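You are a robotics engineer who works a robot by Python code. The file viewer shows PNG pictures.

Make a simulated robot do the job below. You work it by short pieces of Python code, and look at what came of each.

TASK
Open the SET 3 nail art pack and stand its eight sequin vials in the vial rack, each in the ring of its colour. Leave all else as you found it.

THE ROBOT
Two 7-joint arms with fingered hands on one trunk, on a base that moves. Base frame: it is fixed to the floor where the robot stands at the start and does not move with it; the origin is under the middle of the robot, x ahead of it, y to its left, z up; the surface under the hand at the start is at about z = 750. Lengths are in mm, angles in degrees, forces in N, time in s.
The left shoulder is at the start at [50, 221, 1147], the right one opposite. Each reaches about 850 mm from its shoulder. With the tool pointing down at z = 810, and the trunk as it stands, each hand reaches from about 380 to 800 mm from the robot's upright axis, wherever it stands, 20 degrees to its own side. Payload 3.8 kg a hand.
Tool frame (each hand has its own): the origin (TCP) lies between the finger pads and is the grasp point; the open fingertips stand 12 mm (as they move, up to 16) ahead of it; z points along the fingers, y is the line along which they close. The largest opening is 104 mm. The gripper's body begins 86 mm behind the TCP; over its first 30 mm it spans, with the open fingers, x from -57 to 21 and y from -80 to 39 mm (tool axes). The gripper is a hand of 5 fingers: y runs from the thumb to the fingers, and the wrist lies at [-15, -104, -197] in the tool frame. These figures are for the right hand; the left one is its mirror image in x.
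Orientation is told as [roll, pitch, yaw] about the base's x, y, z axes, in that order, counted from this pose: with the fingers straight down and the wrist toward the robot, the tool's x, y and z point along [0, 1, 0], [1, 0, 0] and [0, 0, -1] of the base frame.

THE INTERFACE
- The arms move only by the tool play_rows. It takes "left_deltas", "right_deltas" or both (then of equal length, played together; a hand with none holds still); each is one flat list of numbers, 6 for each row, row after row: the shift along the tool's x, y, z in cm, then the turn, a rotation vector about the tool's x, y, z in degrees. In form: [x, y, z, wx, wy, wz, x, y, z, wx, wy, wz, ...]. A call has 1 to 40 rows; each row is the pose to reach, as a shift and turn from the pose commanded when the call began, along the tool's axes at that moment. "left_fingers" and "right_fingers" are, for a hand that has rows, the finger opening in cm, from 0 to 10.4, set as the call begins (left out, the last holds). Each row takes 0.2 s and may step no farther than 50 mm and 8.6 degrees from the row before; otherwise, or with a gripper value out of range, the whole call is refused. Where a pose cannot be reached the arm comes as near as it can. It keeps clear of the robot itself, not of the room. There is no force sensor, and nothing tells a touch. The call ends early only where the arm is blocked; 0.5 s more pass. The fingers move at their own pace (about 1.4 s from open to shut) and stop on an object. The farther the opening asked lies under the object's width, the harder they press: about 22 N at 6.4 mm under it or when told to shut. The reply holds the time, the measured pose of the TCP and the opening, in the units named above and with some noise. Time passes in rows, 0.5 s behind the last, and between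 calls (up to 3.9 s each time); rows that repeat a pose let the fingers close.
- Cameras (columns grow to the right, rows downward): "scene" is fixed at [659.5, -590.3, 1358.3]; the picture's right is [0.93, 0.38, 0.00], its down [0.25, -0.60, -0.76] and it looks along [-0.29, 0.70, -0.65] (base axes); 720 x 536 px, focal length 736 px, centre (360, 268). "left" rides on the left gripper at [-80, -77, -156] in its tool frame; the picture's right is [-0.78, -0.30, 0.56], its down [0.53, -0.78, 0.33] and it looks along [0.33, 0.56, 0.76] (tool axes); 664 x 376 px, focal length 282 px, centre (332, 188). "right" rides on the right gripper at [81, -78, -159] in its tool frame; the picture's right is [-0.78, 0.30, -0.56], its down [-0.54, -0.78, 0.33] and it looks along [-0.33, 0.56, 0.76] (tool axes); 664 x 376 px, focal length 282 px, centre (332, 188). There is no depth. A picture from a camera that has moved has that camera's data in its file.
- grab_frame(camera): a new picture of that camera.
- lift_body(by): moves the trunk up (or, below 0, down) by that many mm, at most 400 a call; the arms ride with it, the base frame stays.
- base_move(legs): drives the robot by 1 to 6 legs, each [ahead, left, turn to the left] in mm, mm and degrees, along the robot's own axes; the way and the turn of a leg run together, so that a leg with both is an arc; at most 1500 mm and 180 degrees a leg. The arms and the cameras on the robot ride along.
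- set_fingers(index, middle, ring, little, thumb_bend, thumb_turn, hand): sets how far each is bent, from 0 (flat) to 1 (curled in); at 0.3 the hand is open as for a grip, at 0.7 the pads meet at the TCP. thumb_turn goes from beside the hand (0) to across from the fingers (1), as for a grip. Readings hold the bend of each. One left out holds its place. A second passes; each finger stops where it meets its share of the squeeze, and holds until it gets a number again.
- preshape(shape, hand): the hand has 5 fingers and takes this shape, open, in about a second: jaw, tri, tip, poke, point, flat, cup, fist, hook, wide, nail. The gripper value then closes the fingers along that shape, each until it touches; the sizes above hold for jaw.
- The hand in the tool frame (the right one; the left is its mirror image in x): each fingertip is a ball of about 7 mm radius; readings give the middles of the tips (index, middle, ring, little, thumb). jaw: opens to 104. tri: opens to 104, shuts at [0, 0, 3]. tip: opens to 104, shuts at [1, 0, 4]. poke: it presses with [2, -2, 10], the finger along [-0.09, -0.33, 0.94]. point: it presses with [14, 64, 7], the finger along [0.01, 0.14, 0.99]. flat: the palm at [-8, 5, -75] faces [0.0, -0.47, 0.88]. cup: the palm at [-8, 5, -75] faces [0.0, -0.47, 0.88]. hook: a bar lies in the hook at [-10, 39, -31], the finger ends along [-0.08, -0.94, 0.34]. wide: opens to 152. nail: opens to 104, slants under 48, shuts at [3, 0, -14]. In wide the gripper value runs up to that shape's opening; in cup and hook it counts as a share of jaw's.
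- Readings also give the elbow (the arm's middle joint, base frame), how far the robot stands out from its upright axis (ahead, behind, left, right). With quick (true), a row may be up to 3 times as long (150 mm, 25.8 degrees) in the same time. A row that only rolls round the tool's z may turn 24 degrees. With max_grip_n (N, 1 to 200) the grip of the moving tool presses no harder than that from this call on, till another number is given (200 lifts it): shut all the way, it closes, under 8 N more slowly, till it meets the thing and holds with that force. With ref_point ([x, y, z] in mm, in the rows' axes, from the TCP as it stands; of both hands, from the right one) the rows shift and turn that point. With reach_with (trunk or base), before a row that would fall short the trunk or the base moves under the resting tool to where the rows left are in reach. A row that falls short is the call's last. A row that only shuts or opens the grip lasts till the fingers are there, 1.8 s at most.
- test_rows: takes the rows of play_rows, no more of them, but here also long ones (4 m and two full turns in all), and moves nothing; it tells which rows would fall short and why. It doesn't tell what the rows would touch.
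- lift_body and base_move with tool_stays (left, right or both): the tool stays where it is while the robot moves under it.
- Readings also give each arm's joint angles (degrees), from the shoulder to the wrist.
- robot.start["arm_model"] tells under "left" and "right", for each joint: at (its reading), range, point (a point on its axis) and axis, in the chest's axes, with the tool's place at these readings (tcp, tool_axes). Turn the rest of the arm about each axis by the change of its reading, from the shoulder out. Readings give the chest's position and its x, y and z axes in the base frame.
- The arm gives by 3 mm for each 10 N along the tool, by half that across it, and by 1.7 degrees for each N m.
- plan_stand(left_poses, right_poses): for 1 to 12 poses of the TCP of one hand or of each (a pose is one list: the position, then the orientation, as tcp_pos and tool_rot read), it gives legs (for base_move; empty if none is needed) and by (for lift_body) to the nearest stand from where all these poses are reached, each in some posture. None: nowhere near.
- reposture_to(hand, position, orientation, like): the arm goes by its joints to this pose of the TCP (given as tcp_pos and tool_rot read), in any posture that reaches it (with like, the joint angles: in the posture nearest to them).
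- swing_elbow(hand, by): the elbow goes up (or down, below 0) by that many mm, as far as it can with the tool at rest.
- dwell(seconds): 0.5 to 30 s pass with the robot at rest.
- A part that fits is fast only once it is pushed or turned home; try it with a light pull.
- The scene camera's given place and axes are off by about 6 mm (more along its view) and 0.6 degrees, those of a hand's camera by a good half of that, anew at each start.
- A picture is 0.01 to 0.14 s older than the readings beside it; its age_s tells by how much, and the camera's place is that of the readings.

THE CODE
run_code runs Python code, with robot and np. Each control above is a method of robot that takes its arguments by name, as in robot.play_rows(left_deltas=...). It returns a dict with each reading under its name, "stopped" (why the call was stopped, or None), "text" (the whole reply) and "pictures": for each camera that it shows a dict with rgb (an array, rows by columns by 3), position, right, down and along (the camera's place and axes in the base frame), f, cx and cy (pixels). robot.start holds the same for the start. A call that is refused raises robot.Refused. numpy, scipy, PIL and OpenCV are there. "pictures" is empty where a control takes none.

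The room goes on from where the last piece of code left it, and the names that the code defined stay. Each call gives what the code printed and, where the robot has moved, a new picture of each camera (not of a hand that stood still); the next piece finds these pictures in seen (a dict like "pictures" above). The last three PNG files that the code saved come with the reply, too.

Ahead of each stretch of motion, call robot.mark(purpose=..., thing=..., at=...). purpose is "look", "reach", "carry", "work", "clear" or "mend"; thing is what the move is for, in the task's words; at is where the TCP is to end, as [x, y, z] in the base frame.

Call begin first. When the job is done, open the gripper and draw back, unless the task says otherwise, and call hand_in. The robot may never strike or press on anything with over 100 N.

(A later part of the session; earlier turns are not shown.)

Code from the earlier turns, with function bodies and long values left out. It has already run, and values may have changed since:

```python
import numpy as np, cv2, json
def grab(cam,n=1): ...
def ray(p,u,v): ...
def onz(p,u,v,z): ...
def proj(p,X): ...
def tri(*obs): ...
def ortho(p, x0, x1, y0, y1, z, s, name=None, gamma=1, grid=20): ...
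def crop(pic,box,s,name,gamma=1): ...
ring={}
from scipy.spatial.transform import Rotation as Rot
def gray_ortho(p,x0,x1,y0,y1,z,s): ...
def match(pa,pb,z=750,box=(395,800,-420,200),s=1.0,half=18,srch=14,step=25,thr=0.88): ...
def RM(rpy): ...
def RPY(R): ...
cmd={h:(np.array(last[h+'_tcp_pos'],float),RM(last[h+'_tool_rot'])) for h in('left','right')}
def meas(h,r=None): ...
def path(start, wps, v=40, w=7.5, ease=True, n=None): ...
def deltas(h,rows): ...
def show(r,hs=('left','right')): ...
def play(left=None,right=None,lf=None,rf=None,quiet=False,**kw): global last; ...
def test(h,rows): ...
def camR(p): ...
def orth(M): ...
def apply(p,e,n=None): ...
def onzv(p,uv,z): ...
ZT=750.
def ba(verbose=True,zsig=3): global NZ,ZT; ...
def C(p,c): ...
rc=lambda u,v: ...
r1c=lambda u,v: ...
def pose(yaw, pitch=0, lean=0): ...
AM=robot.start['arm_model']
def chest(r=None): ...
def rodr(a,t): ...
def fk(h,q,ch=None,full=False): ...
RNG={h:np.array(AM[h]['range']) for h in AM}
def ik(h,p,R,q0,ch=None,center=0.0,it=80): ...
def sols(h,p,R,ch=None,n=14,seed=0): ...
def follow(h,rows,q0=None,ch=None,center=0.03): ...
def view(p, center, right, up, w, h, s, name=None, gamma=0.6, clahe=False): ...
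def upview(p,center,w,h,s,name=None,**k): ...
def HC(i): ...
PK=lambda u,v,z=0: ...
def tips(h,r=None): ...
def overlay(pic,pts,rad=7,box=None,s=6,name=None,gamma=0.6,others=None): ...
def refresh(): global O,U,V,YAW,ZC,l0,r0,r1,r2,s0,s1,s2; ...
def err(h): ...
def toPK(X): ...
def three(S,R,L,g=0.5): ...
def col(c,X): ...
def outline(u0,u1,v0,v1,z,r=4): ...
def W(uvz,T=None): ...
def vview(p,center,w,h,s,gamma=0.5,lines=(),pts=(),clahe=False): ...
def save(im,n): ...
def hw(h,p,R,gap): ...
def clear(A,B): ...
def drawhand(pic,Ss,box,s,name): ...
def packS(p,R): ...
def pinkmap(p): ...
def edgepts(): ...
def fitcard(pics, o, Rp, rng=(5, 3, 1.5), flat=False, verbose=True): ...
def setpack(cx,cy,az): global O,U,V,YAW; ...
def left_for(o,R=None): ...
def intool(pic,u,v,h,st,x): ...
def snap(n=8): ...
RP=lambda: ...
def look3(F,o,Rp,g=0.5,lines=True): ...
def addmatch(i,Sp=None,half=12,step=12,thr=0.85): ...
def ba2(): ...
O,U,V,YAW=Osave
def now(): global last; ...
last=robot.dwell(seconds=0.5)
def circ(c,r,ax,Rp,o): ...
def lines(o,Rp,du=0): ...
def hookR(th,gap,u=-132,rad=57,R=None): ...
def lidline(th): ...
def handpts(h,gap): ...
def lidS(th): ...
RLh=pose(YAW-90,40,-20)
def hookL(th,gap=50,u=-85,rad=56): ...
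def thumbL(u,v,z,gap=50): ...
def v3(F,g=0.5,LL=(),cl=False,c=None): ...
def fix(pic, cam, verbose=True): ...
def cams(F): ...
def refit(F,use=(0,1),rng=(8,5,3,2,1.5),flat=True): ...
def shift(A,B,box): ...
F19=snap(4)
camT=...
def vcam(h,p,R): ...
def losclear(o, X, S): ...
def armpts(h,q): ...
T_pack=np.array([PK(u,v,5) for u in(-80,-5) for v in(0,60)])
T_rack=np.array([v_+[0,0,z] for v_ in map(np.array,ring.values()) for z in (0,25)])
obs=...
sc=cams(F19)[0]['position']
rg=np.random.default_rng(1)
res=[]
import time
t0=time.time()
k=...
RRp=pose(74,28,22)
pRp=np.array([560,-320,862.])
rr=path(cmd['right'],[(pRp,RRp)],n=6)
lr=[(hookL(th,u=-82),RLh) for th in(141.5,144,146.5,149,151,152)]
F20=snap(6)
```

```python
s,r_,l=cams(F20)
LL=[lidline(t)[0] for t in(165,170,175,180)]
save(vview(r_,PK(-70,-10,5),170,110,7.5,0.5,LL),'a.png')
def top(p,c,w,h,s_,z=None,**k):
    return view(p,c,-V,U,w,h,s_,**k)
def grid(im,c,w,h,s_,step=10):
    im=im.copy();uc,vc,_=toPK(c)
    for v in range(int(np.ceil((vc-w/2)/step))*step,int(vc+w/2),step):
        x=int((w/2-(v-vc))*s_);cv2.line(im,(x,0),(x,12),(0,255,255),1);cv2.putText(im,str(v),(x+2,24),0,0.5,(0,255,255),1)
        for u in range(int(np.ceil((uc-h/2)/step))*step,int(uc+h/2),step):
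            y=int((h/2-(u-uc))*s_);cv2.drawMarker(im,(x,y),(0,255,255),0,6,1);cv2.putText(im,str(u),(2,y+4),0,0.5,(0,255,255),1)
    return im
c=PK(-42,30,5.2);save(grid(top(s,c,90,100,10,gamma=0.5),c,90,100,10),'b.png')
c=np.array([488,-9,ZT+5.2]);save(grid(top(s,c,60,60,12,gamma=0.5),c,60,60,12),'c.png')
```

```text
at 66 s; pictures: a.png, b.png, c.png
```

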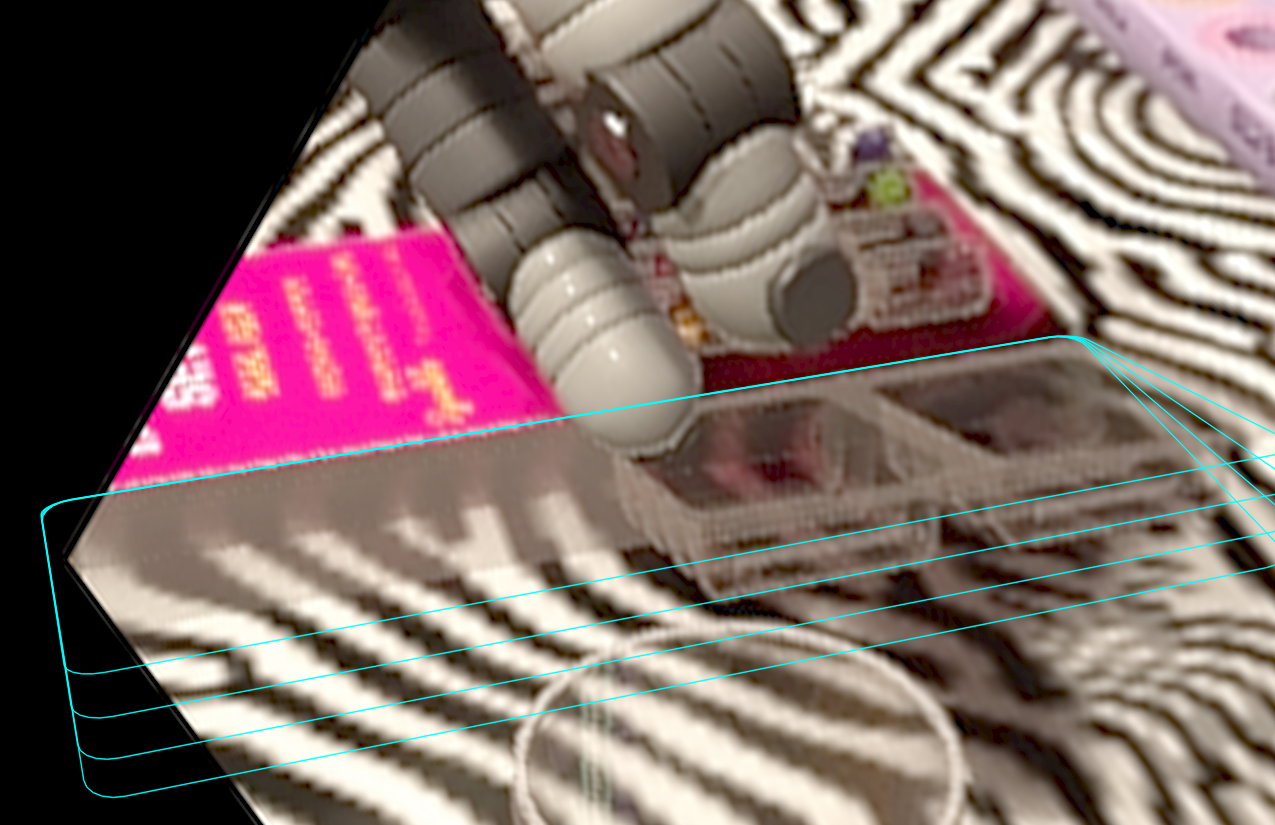

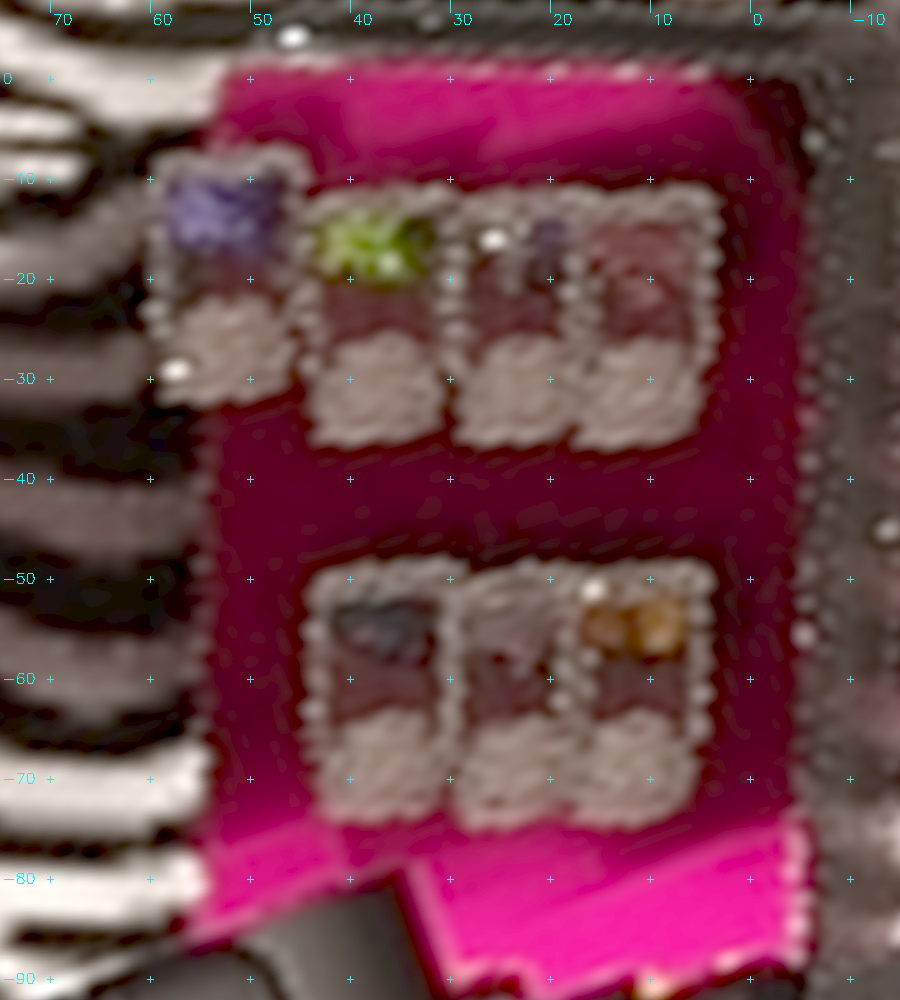

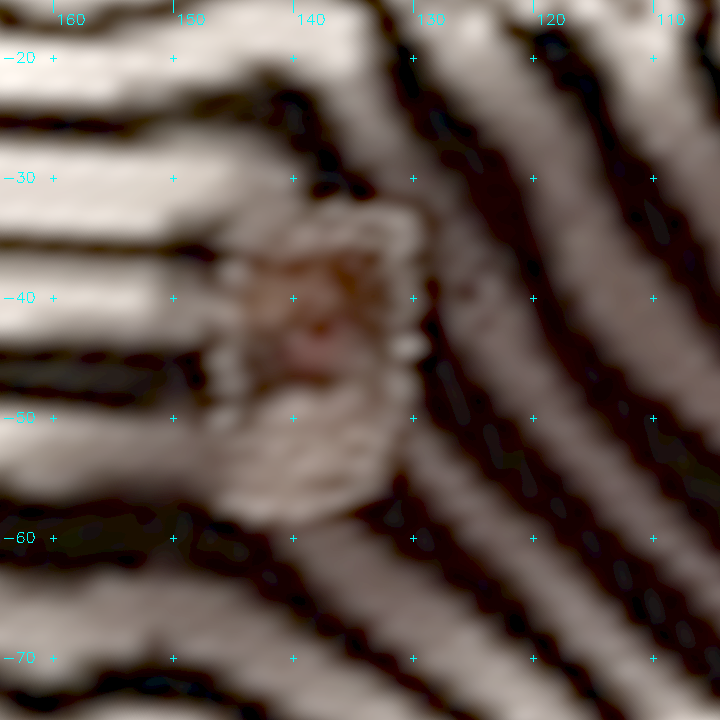

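```python
RV=5.4;LV=25.
names={'teal':'teal','gold':'gold','pink':'pink','silver':'grey','orange':'peach','purple':'purple','white':'white','green':'green'}
RG={k:np.array(ring[v],float) for k,v in names.items()}
def standing(ks,depth=9): return np.array([np.r_[RG[k]+[0,0,z],RV+0.5] for k in ks for z in np.linspace(0,LV-depth-3,4)])
def placeP(k,ins=5,g=19): return RG[k]+[0,0,g-ins]
def rackclear(H):
    o=[]
    for x,y,z,r in H:
        best=z-r-ZT
        for (x0,x1,zt) in((598,629,764.2),(629,660,773.1),(695,790,785)):
            d=np.array([max(x0-x,0,x-x1),max(-106-y,0,y-16),max(z-zt,0)]);best=min(best,np.linalg.norm(d)-r)
        o.append(best)
    return min(o)
yawp=-88.2
for lean in(50,55,60):
    Rk=pose(yawp,0,-lean);pk=PK(-68,37,9)
    q1,w1,m1=follow('left',path(cmd['left'],[(pk+[0,0,40],Rk),(pk,Rk)]));print('pick',lean,q1.round(),round(w1,1),round(m1))
    for yw in(-45,-20,0,15,30,45,60):
        Rp_=pose(yw,0,90-lean);ang=np.degrees(Rot.from_matrix(Rk.T@Rp_).magnitude())
        cl=[round(clear(hw('left',placeP(k),Rp_,18),standing([j for j in RG if j!=k]))) for k in RG]
        rc=min(rackclear(hw('left',placeP(k),Rp_,18)) for k in RG)
        q2,w2,m2=follow('left',path((pk,Rk),[(pk+[0,0,40],Rk),(placeP('green')+[0,0,40],Rp_),(placeP('green'),Rp_)]),q1)
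        H=hw('left',placeP('gold',-3),Rp_,11);vis=losclear(sc,[RG['gold']+[0,0,3]],H)[0]
        print('  yaw',yw,'ang',round(ang),cl,'rack',round(rc),q2.round(),round(w2,1),round(m2),'vis',round(vis))
print(RNG['left'].T)
```

```text
pick 50 [ 27.  16. -59. 104.   1. -44. -36.] 0.0 35
  yaw -45 ang 98 [-8, -10, -10, -10, 6, 3, 3, 3] rack -5 [ 75. -12. -31.   6.  79. -64. -38.] 55.6 4 vis 0
  yaw -20 ang 108 [-7, -10, -10, -10, 3, 3, 3, 3] rack -5 [ 57.  -3. -30.  41.  61. -49.  -1.] 0.0 20 vis 5
  yaw 0 ang 119 [-8, -8, -8, -8, 2, 3, -6, -6] rack -5 [ 44.  -2. -31.  62.  30. -44.  37.] 0.0 20 vis 8
  yaw 15 ang 128 [-2, -2, -8, -8, 4, 2, -8, -8] rack -5 [ 40.  -4. -32.  69.   6. -46.  63.] 0.0 17 vis 7
  yaw 30 ang 137 [4, 1, 1, 1, 7, 1, 0, 1] rack -5 [ 38.  -7. -36.  70. -14. -52.  87.] 0.0 14 vis 5
  yaw 45 ang 147 [6, -1, 0, 0, 6, 0, 0, 0] rack -4 [ 40. -11. -40.  65. -28. -62. 108.] 0.0 10 vis 2
  yaw 60 ang 158 [2, -1, -1, -1, 2, -1, -1, -1] rack -2 [ 45. -17. -44.  55. -34. -72. 126.] 0.0 5 vis -1
pick 55 [ 22.  15. -57. 104.  -6. -40. -38.] 0.0 34
  yaw -45 ang 98 [-7, -7, -7, -7, 7, 4, 4, 4] rack -2 [ 77. -14. -29.   2.  75. -61. -40.] 46.9 0 vis 0
  yaw -20 ang 108 [-7, -9, -9, -9, 3, 3, 3, 3] rack -5 [ 56.  -4. -30.  45.  53. -50.   4.] 0.0 19 vis 5
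  yaw 0 ang 119 [-8, -8, -8, -8, 2, 3, -2, -2] rack -5 [ 45.  -3. -31.  62.  24. -48.  39.] 0.0 19 vis 8
  yaw 15 ang 128 [-2, -2, -5, -5, 4, 4, -5, -5] rack -5 [ 42.  -5. -34.  68.   4. -51.  64.] 0.0 16 vis 7
  yaw 30 ang 137 [4, 1, 1, 1, 7, 3, 3, 3] rack -5 [ 41.  -8. -37.  68. -13. -57.  86.] 0.0 13 vis 5
  yaw 45 ang 147 [6, 1, 1, 1, 6, 2, 1, 1] rack -5 [ 44. -12. -41.  62. -25. -66. 106.] 0.0 9 vis 2
  yaw 60 ang 158 [2, 0, 0, 0, 2, 0, -1, 0] rack -2 [ 49. -18. -44.  51. -29. -75. 123.] 0.0 4 vis -1
pick 60 [ 17.  13. -55. 103. -13. -36. -41.] 0.0 34
  yaw -45 ang 98 [-5, -6, -6, -6, 7, 5, 5, 5] rack -2 [ 77. -14. -29.   5.  70. -59. -38.] 33.4 3 vis 0
  yaw -20 ang 108 [-6, -7, -7, -7, 3, 3, 3, 3] rack -5 [ 56.  -5. -31.  47.  45. -52.   7.] 0.0 18 vis 5
  yaw 0 ang 119 [-8, -8, -8, -8, 2, 2, 2, 2] rack -6 [ 47.  -5. -32.  62.  19. -51.  40.] 0.0 17 vis 8
  yaw 15 ang 128 [-3, -3, -3, -3, 4, 4, 0, 0] rack -6 [ 44.  -6. -35.  66.   1. -55.  64.] 0.0 15 vis 7
  yaw 30 ang 137 [3, 2, 2, 2, 7, 5, 5, 5] rack -6 [ 44.  -9. -39.  65. -13. -62.  85.] 0.0 12 vis 5
  yaw 45 ang 147 [6, 3, 3, 3, 6, 3, 3, 3] rack -5 [ 47. -13. -42.  58. -22. -70. 103.] 0.0 8 vis 2
  yaw 60 ang 158 [2, 0, 0, 0, 2, 1, 0, 0] rack -2 [ 54. -20. -45.  45. -25. -77. 120.] 0.0 3 vis -1
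[[ -66.  -23. -147.    2. -164. -115. -172.]
 [ 170.  147.  147.  144.  164.  115.  172.]]
at 66 s; pictures: none, as the robot has not moved
```

```python
PT=np.array([0,0,2.9])   # pinch point in the tool frame
def tcpfor(X,R): return np.array(X,float)-R@PT
order=['orange','white','teal','gold','green','purple','silver','pink']
for lean in(55,60):
  for i,k in enumerate(order):
    o=[]
    for yw in(-15,0,15,25,35,45,55):
        Rp_=pose(yw,0,90-lean);H=hw('left',tcpfor(RG[k]+[0,0,20-4.5],Rp_),Rp_,16)
        o.append((round(clear(H,standing(order[:i]))) if i else 99,round(rackclear(H),1)))
    print(lean,k,o)
s,r_,l=cams(F20)
c=np.array([628,-45,768.]);save(vview(s,c,110,120,9,0.8),'a.png');save(vview(r_,c,140,90,9,0.8),'b.png')
```

```text
55 orange [(99, np.float64(7.3)), (99, np.float64(7.3)), (99, np.float64(7.3)), (99, np.float64(7.3)), (99, np.float64(7.3)), (99, np.float64(7.3)), (99, np.float64(7.3))]
55 white [(9, np.float64(7.5)), (1, np.float64(7.5)), (-1, np.float64(7.5)), (6, np.float64(7.5)), (10, np.float64(7.5)), (15, np.float64(7.5)), (17, np.float64(7.5))]
55 teal [(-7, np.float64(-1.4)), (-6, np.float64(-1.4)), (0, np.float64(-1.4)), (4, np.float64(-1.3)), (7, np.float64(-1.0)), (9, np.float64(-0.3)), (12, np.float64(1.0))]
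55 gold [(-3, np.float64(-1.5)), (-3, np.float64(-1.5)), (3, np.float64(-1.5)), (4, np.float64(-1.4)), (4, np.float64(-0.9)), (5, np.float64(-0.1)), (2, np.float64(1.3))]
55 green [(11, np.float64(7.8)), (9, np.float64(7.8)), (8, np.float64(7.8)), (8, np.float64(7.8)), (6, np.float64(7.8)), (6, np.float64(7.8)), (3, np.float64(7.8))]
55 purple [(6, np.float64(7.6)), (5, np.float64(7.6)), (6, np.float64(7.6)), (8, np.float64(7.6)), (6, np.float64(7.6)), (6, np.float64(7.6)), (3, np.float64(7.6))]
55 silver [(-8, np.float64(-1.0)), (-6, np.float64(-1.1)), (-1, np.float64(-1.0)), (4, np.float64(-0.7)), (4, np.float64(-0.1)), (5, np.float64(0.9)), (8, np.float64(2.4))]
55 pink [(-8, np.float64(-1.2)), (-6, np.float64(-1.3)), (-1, np.float64(-1.2)), (4, np.float64(-1.0)), (4, np.float64(-0.5)), (5, np.float64(0.5)), (3, np.float64(1.9))]
60 orange [(99, np.float64(7.2)), (99, np.float64(7.2)), (99, np.float64(7.2)), (99, np.float64(7.2)), (99, np.float64(7.2)), (99, np.float64(7.2)), (99, np.float64(7.2))]
60 white [(14, np.float64(7.5)), (5, np.float64(7.5)), (4, np.float64(7.5)), (9, np.float64(7.5)), (13, np.float64(7.5)), (17, np.float64(7.5)), (19, np.float64(7.5))]
60 teal [(-7, np.float64(-1.4)), (-6, np.float64(-1.4)), (-1, np.float64(-1.4)), (3, np.float64(-1.3)), (7, np.float64(-1.0)), (9, np.float64(-0.3)), (12, np.float64(1.0))]
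60 gold [(-1, np.float64(-1.5)), (0, np.float64(-1.5)), (4, np.float64(-1.5)), (5, np.float64(-1.4)), (4, np.float64(-1.0)), (5, np.float64(-0.1)), (3, np.float64(1.3))]
60 green [(13, np.float64(7.7)), (12, np.float64(7.7)), (10, np.float64(7.7)), (10, np.float64(7.7)), (8, np.float64(7.7)), (7, np.float64(7.7)), (4, np.float64(7.7))]
60 purple [(6, np.float64(7.6)), (5, np.float64(7.6)), (6, np.float64(7.6)), (8, np.float64(7.6)), (8, np.float64(7.6)), (7, np.float64(7.6)), (4, np.float64(7.6))]
60 silver [(-7, np.float64(-1.0)), (-6, np.float64(-1.2)), (-1, np.float64(-1.1)), (3, np.float64(-0.8)), (4, np.float64(-0.1)), (5, np.float64(0.9)), (7, np.float64(2.4))]
60 pink [(-7, np.float64(-1.2)), (-6, np.float64(-1.3)), (-1, np.float64(-1.2)), (3, np.float64(-1.0)), (4, np.float64(-0.5)), (5, np.float64(0.5)), (4, np.float64(1.9))]
at 66 s; pictures: a.png, b.png
```

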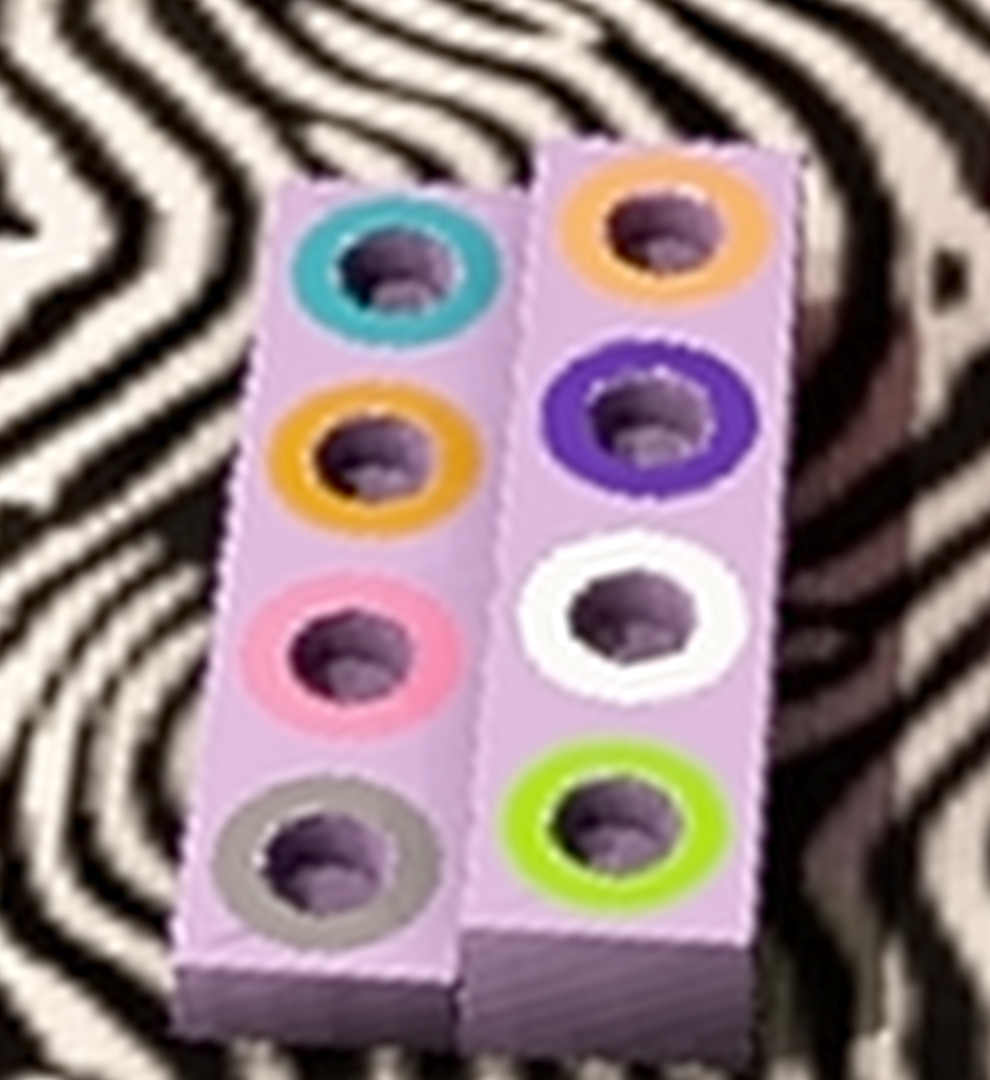

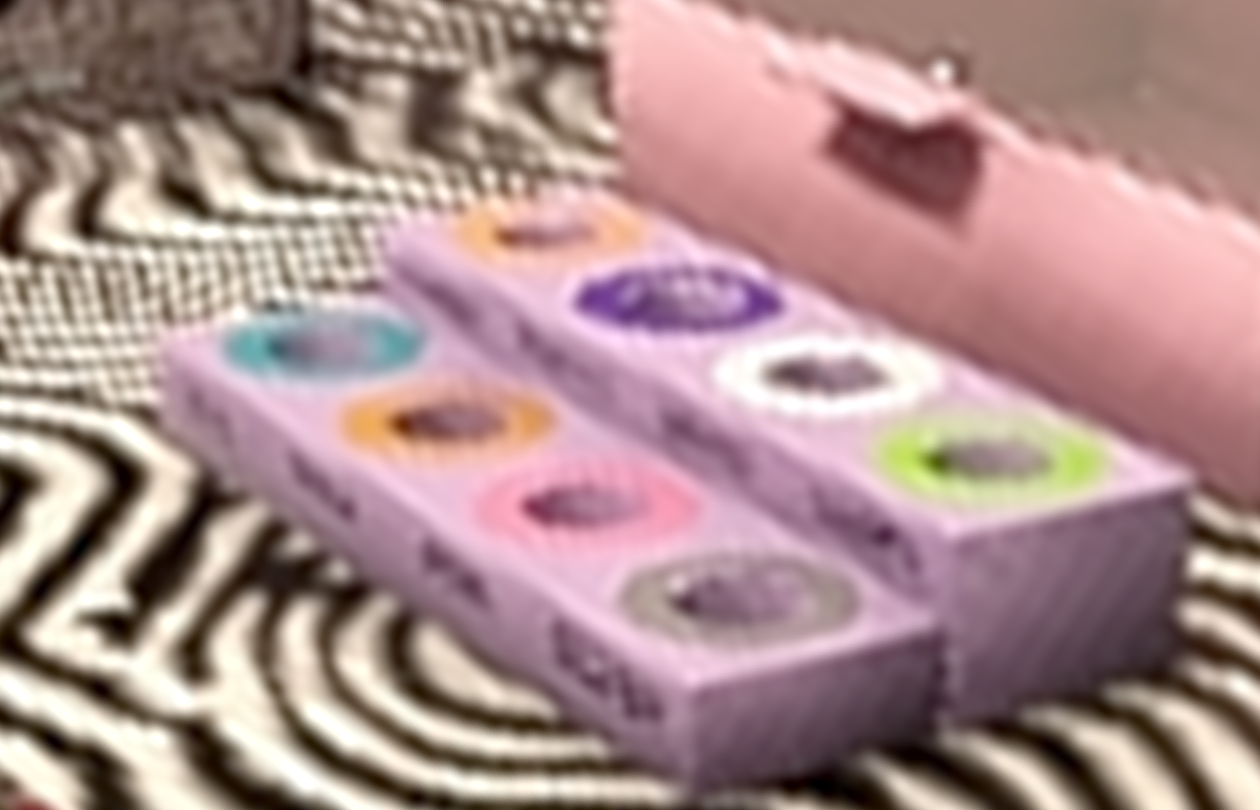

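```python
robot.mark(purpose='work',thing='lid of the SET 3 pack',at=list(hookL(162,u=-82)))
play(left=[(hookL(th,u=-82),RLh) for th in(154,157,160,162)])
F21=snap(6);print(shift(F20['S'],F21['S'],(385,355,440,378)))
s,r_,l=cams(F21)
save(vview(r_,PK(-70,-10,5),170,110,7.5,0.5,[lidline(t)[0] for t in(165,170)]),'a.png')
c=PK(-42,30,5.2);save(grid(top(s,c,90,100,10,gamma=0.5),c,90,100,10),'b.png')
```

```text
t 67.2 stopped None
left [ 454.2 -217.4  808.1] [ 20.2 -40.  -92.8] gap 49.2 err [0.72 0.72 0.24] J [34.8, 7.9, -54.5, 83.4, 85.6, -28.2, -76.9]
(0, 0, 0.99)
right 278 n [-1.6  -0.46  0.49  0.05 -0.02  0.03] med px 0.06
left 40 n [ 0.63  0.54 -0.65  0.11 -0.01 -0.09] med px 0.12
at 67 s; pictures: scene, left, a.png, b.png
```

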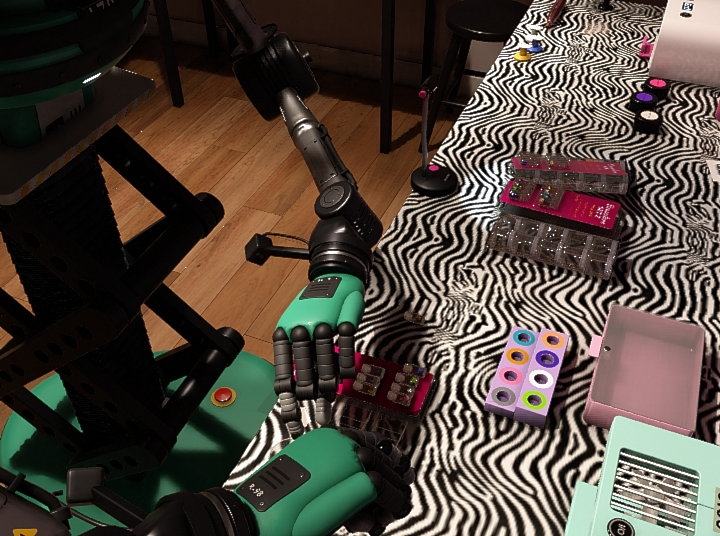

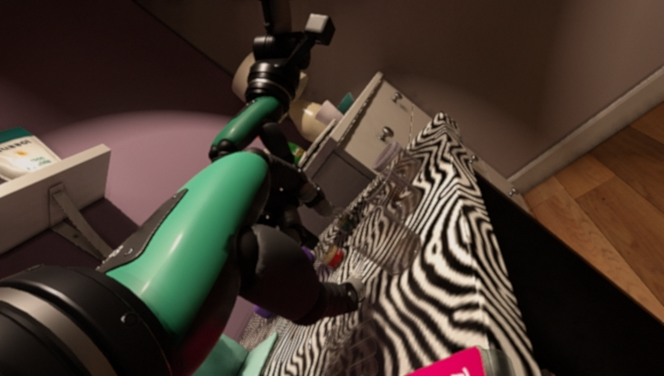

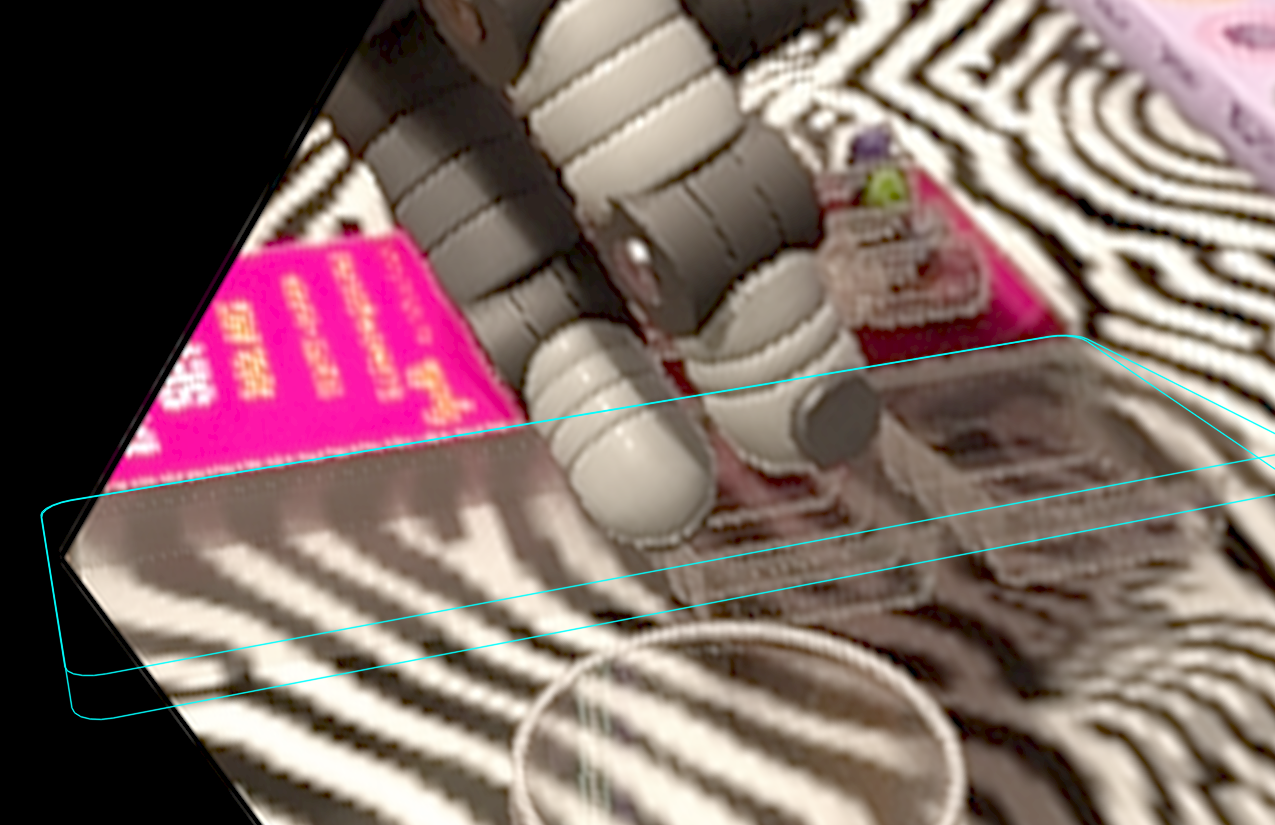

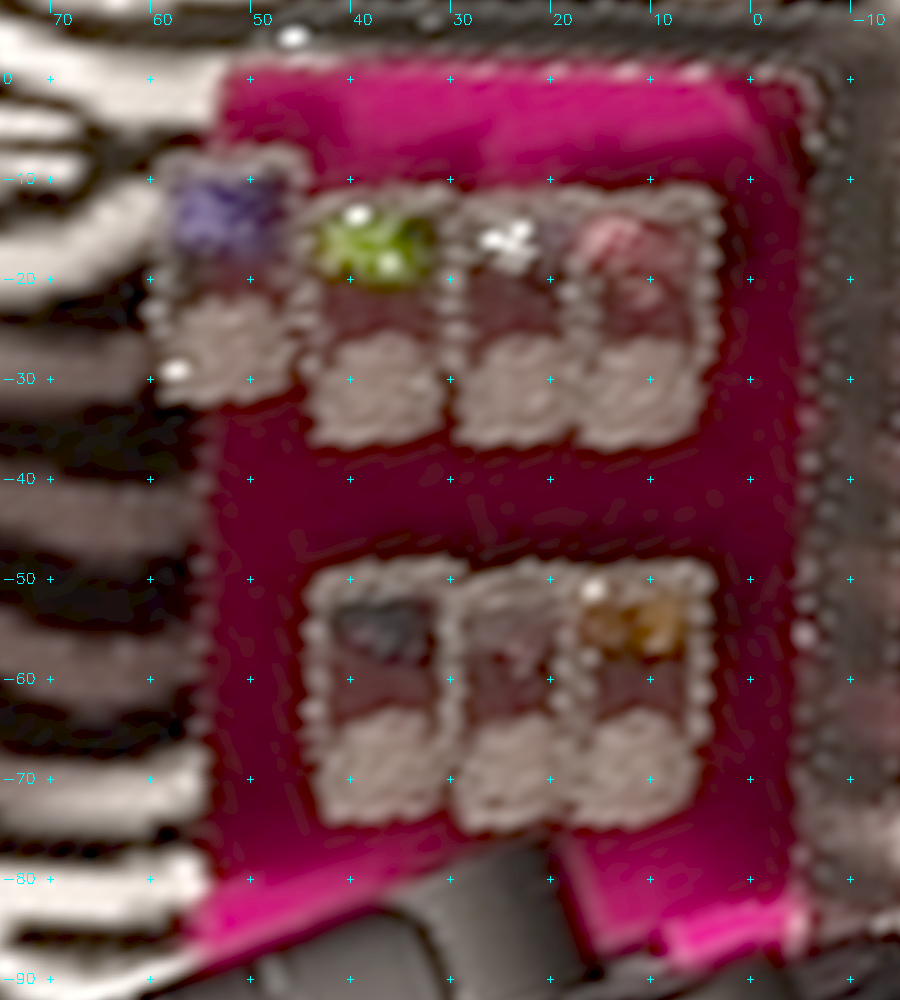

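```python
LEAN=57.
def Rpick(az=1.8): return pose(az-90,0,-LEAN)
def Rplace(yw): return pose(yw,0,90-LEAN)
cap_or=PK(-57.8,138.6,0);cap_or[2]=ZT+5.3
Ror=Rpick(1.0);g_or=cap_or+5*U
def lampclear(h,rows,q0=None):
    q=np.array(q0 if q0 is not None else last[h+'_joint angles'],float);m=999
    Lp=np.array([[410,260,z,15] for z in range(760,910,20)],float)
    for p,R in rows:
        q,e,pts=ik(h,p,R,q,None,center=0.03,it=30);m=min(m,clear(np.vstack([armpts(h,q),hw(h,p,R,20)]),Lp))
    return round(m)
def lowest(h,rows,gap):
    o=[]
    for p,R in rows:
        H=hw(h,p,R,gap);H=H[H[:,0]+H[:,3]>388];o.append(round((H[:,2]-H[:,3]).min()-ZT))
    return o
p0,R0c=cmd['left'];hov=tcpfor(np.r_[g_or[:2],ZT+24],Ror)
def mid(Ra,Rb,f): return Ra@Rot.from_rotvec(Rot.from_matrix(Ra.T@Rb).as_rotvec()*f).as_matrix()
rows=path(cmd['left'],[(p0+[2,15,25],mid(R0c,Ror,0.12)),(hov+[0,-60,35],mid(R0c,Ror,0.8)),(hov+[0,-8,14],Ror),(hov,Ror)],v=35)
print(len(rows),lampclear('left',rows),lowest('left',rows,30));test('left',rows);print(hov,g_or)
```

```text
Traceback (most recent call last):
  File "code69", line 20, in <module>
    print(len(rows),lampclear('left',rows),lowest('left',rows,30));test('left',rows);print(hov,g_or)
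                    ~~~~~~~~~^^^^^^^^^^^^^
  File "code69", line 10, in lampclear
    q,e,pts=ik(h,p,R,q,None,center=0.03,it=30);m=min(m,clear(np.vstack([armpts(h,q),hw(h,p,R,20)]),Lp))
            ~~^^^^^^^^^^^^^^^^^^^^^^^^^^^^^^^^
  File "code12", line 27, in ik
    pp,RR,pts,axs=fk(h,q,ch,True)
                  ~~^^^^^^^^^^^^^
  File "code12", line 14, in fk
    pts.append(R@PT[h][i]+t);axs.append(R@AX[h][i])
                 ~~^^^
IndexError: only integers, slices (`:`), ellipsis (`...`), numpy.newaxis (`None`) and integer or boolean arrays are valid indices
at 67 s; pictures: none, as the robot has not moved
```

```python
PT={h:np.array(AM[h]['point']) for h in AM}
PINCH=np.array([0,0,2.9])
def tcpfor(X,R): return np.array(X,float)-R@PINCH
print(len(rows),lampclear('left',rows),lowest('left',rows,30));test('left',rows);print(hov,g_or)
```

```text
9 94 [49, 59, 56, 54, 51, 49, 41, 30, 16]
every row is in reach
left fingertips at the last pose, as now bent (base frame): [[482.0, -37.0, 773.0], [443.0, -3.0, 807.0], [445.0, 1.0, 826.0], [445.0, 2.0, 839.0], [480.0, 28.0, 773.0]]
[477.75  -5.13 774.66] [480.18  -5.09 754.38]
at 67 s; pictures: scene
```

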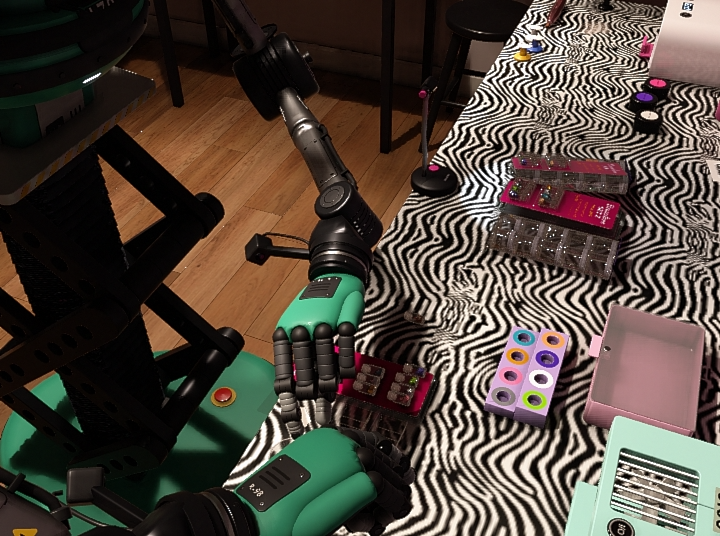

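```python
robot.mark(purpose='reach',thing='orange sequin vial',at=list(hov))
play(left=rows,lf=21)
F22=snap(8);s,r_,l=cams(F22)
def cyl(a,b,r=5.3):
    a=np.array(a,float);b=np.array(b,float);d=(b-a)/np.linalg.norm(b-a);e1=np.cross(d,[0.3,0.9,0.1]);e1/=np.linalg.norm(e1);e2=np.cross(d,e1);t=np.linspace(0,2*np.pi,24,endpoint=False)[:,None]
    k=r*(np.cos(t)*e1+np.sin(t)*e2);return [a+k,b+k]
T=tips('left')[[0,4]];print(T)
LL=cyl(cap_or,cap_or+25*U)
save(vview(s,g_or+[0,0,8],80,60,14,0.5,LL,T),'a.png');save(vview(l,g_or+[0,0,8],80,60,14,0.5,LL,T),'b.png');save(vview(l,PK(-45,30,5),110,60,11,0.5),'c.png')
```

```text
t 69.6 stopped None
left [478.   -6.3 774.9] [ 57.1  -0.3 -88.8] gap 18.7 err [ 0.25 -1.17  0.24] J [16.5, 30.5, -48.3, 114.0, 6.1, -33.1, -46.1]
right 465 n [-1.47 -0.38  0.32  0.05 -0.02  0.03] med px 0.05
left 21 n [-0.35 -0.73  0.08 -0.12  0.04 -0.08] med px 0.38
[[480.64 -22.87 771.72]
 [480.82  12.26 773.32]]
at 70 s; pictures: scene, left, a.png, b.png, c.png
```

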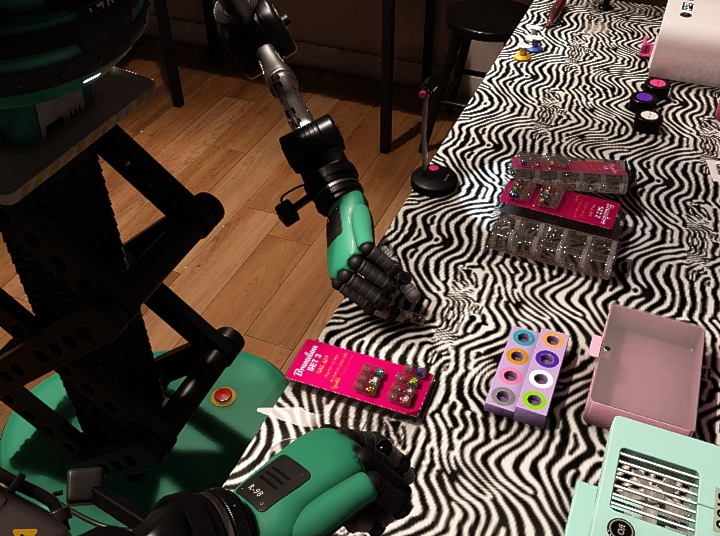

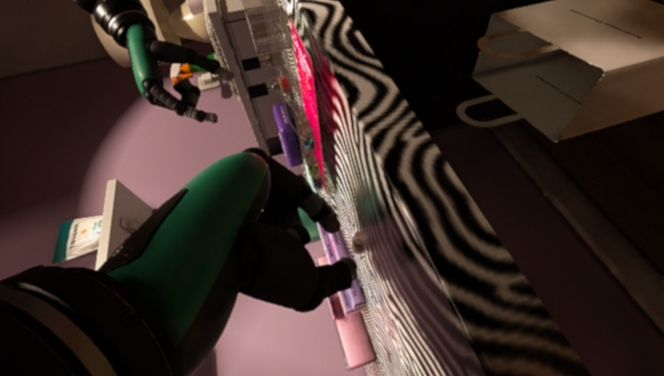

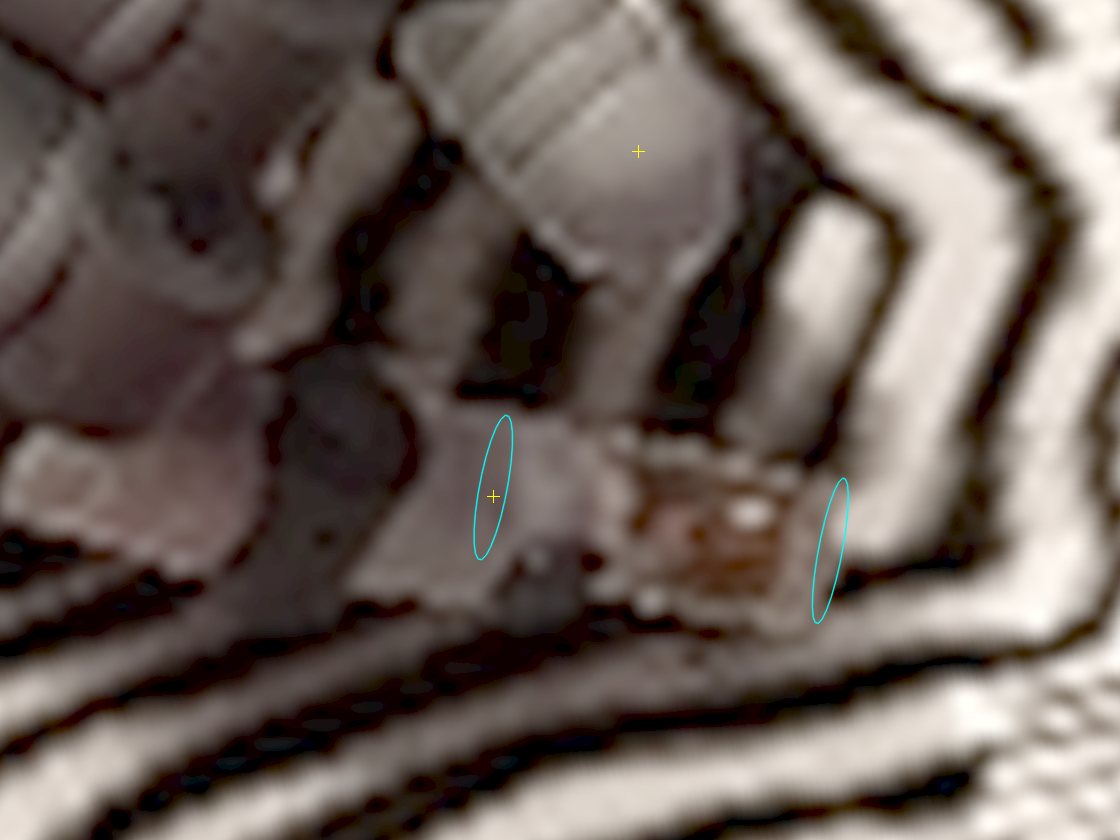

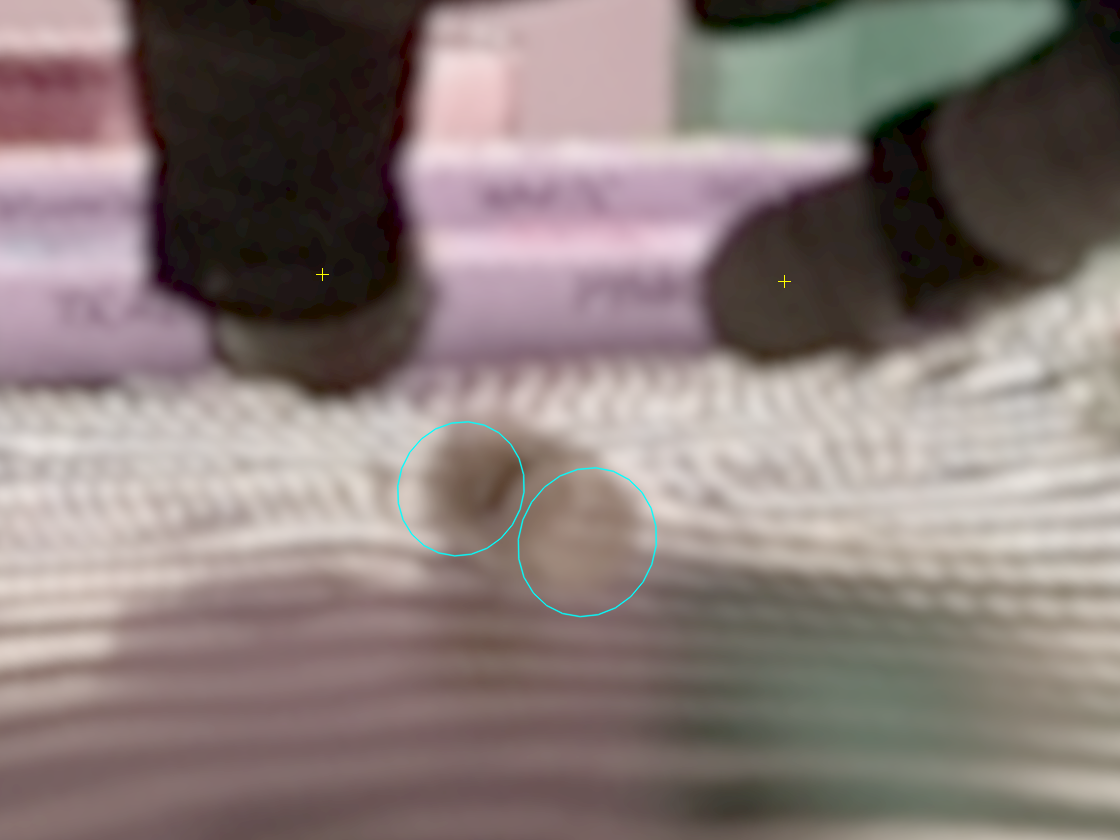

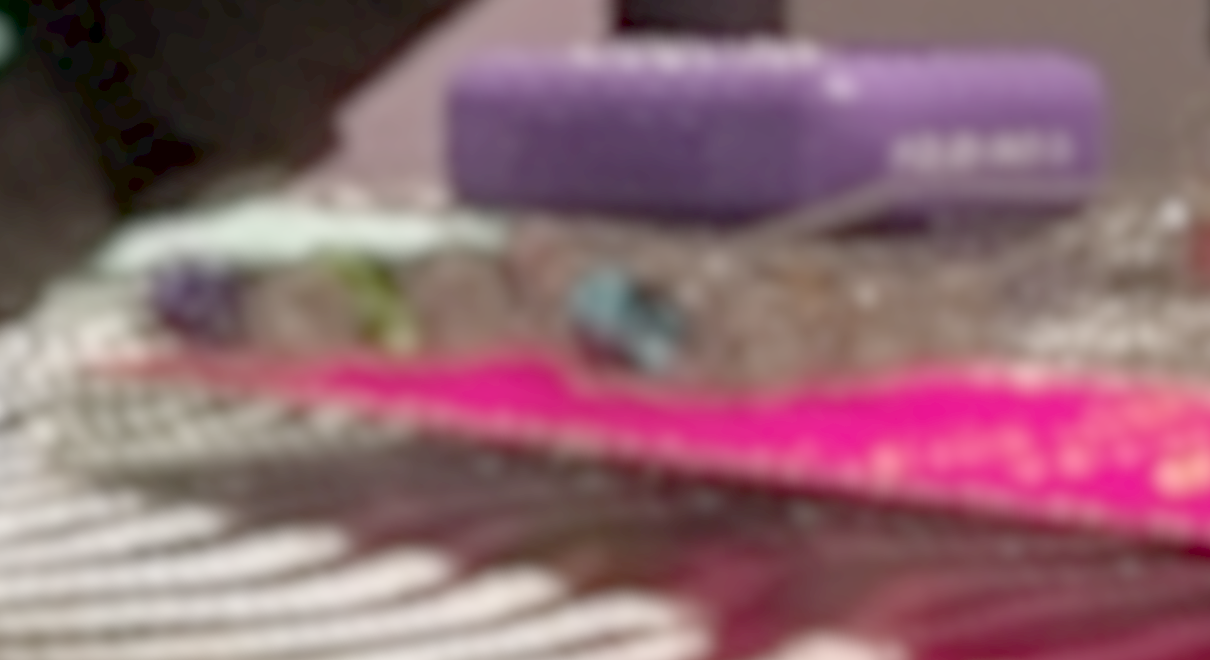

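```python
p0,R0c=cmd['left'];pg=p0+[0,0.3,-14.7]
robot.mark(purpose='reach',thing='orange sequin vial',at=list(pg))
play(left=[(p0+[0,0.3,-7],R0c),(p0+[0,0.3,-12.5],R0c),(pg,R0c)])
print(tips('left')[[0,4]])
play(left=[(pg,R0c)],lf=0,max_grip_n=5)
F23=snap(8);s,r_,l=cams(F23);T=tips('left')[[0,4]];print(T,last['left_fingertips'])
save(vview(s,g_or+[0,0,4],80,60,14,0.5,LL,T),'a.png');save(vview(l,g_or+[0,0,4],80,60,14,0.5,LL,T),'b.png')
```

```text
t 70.4 stopped None
left [477.1  -5.9 760.6] [ 57.1  -0.3 -88.8] gap 18.7 err [-0.65 -1.07  0.64] J [15.8, 30.0, -48.5, 111.7, 5.2, -30.8, -46.0]
[[479.74 -22.47 757.42]
 [479.92  12.66 759.02]]
t 71.7 stopped None
left [477.4  -5.8 760.7] [ 57.1  -0.3 -88.8] gap 6.3 err [-0.35 -0.97  0.74] J [15.9, 30.0, -48.5, 111.7, 5.3, -30.8, -46.0]
right 470 n [-1.62 -0.36  0.43  0.05 -0.02  0.03] med px 0.06
left few matches 6
[[480.23 -15.76 757.99]
 [480.09   5.65 759.1 ]] [[-0.9, 10.0, 3.7], [8.2, -3.7, -52.1], [25.2, -7.4, -61.0], [36.3, -7.9, -66.1], [0.3, -11.4, 3.3]]
at 72 s; pictures: scene, left, a.png, b.png
```

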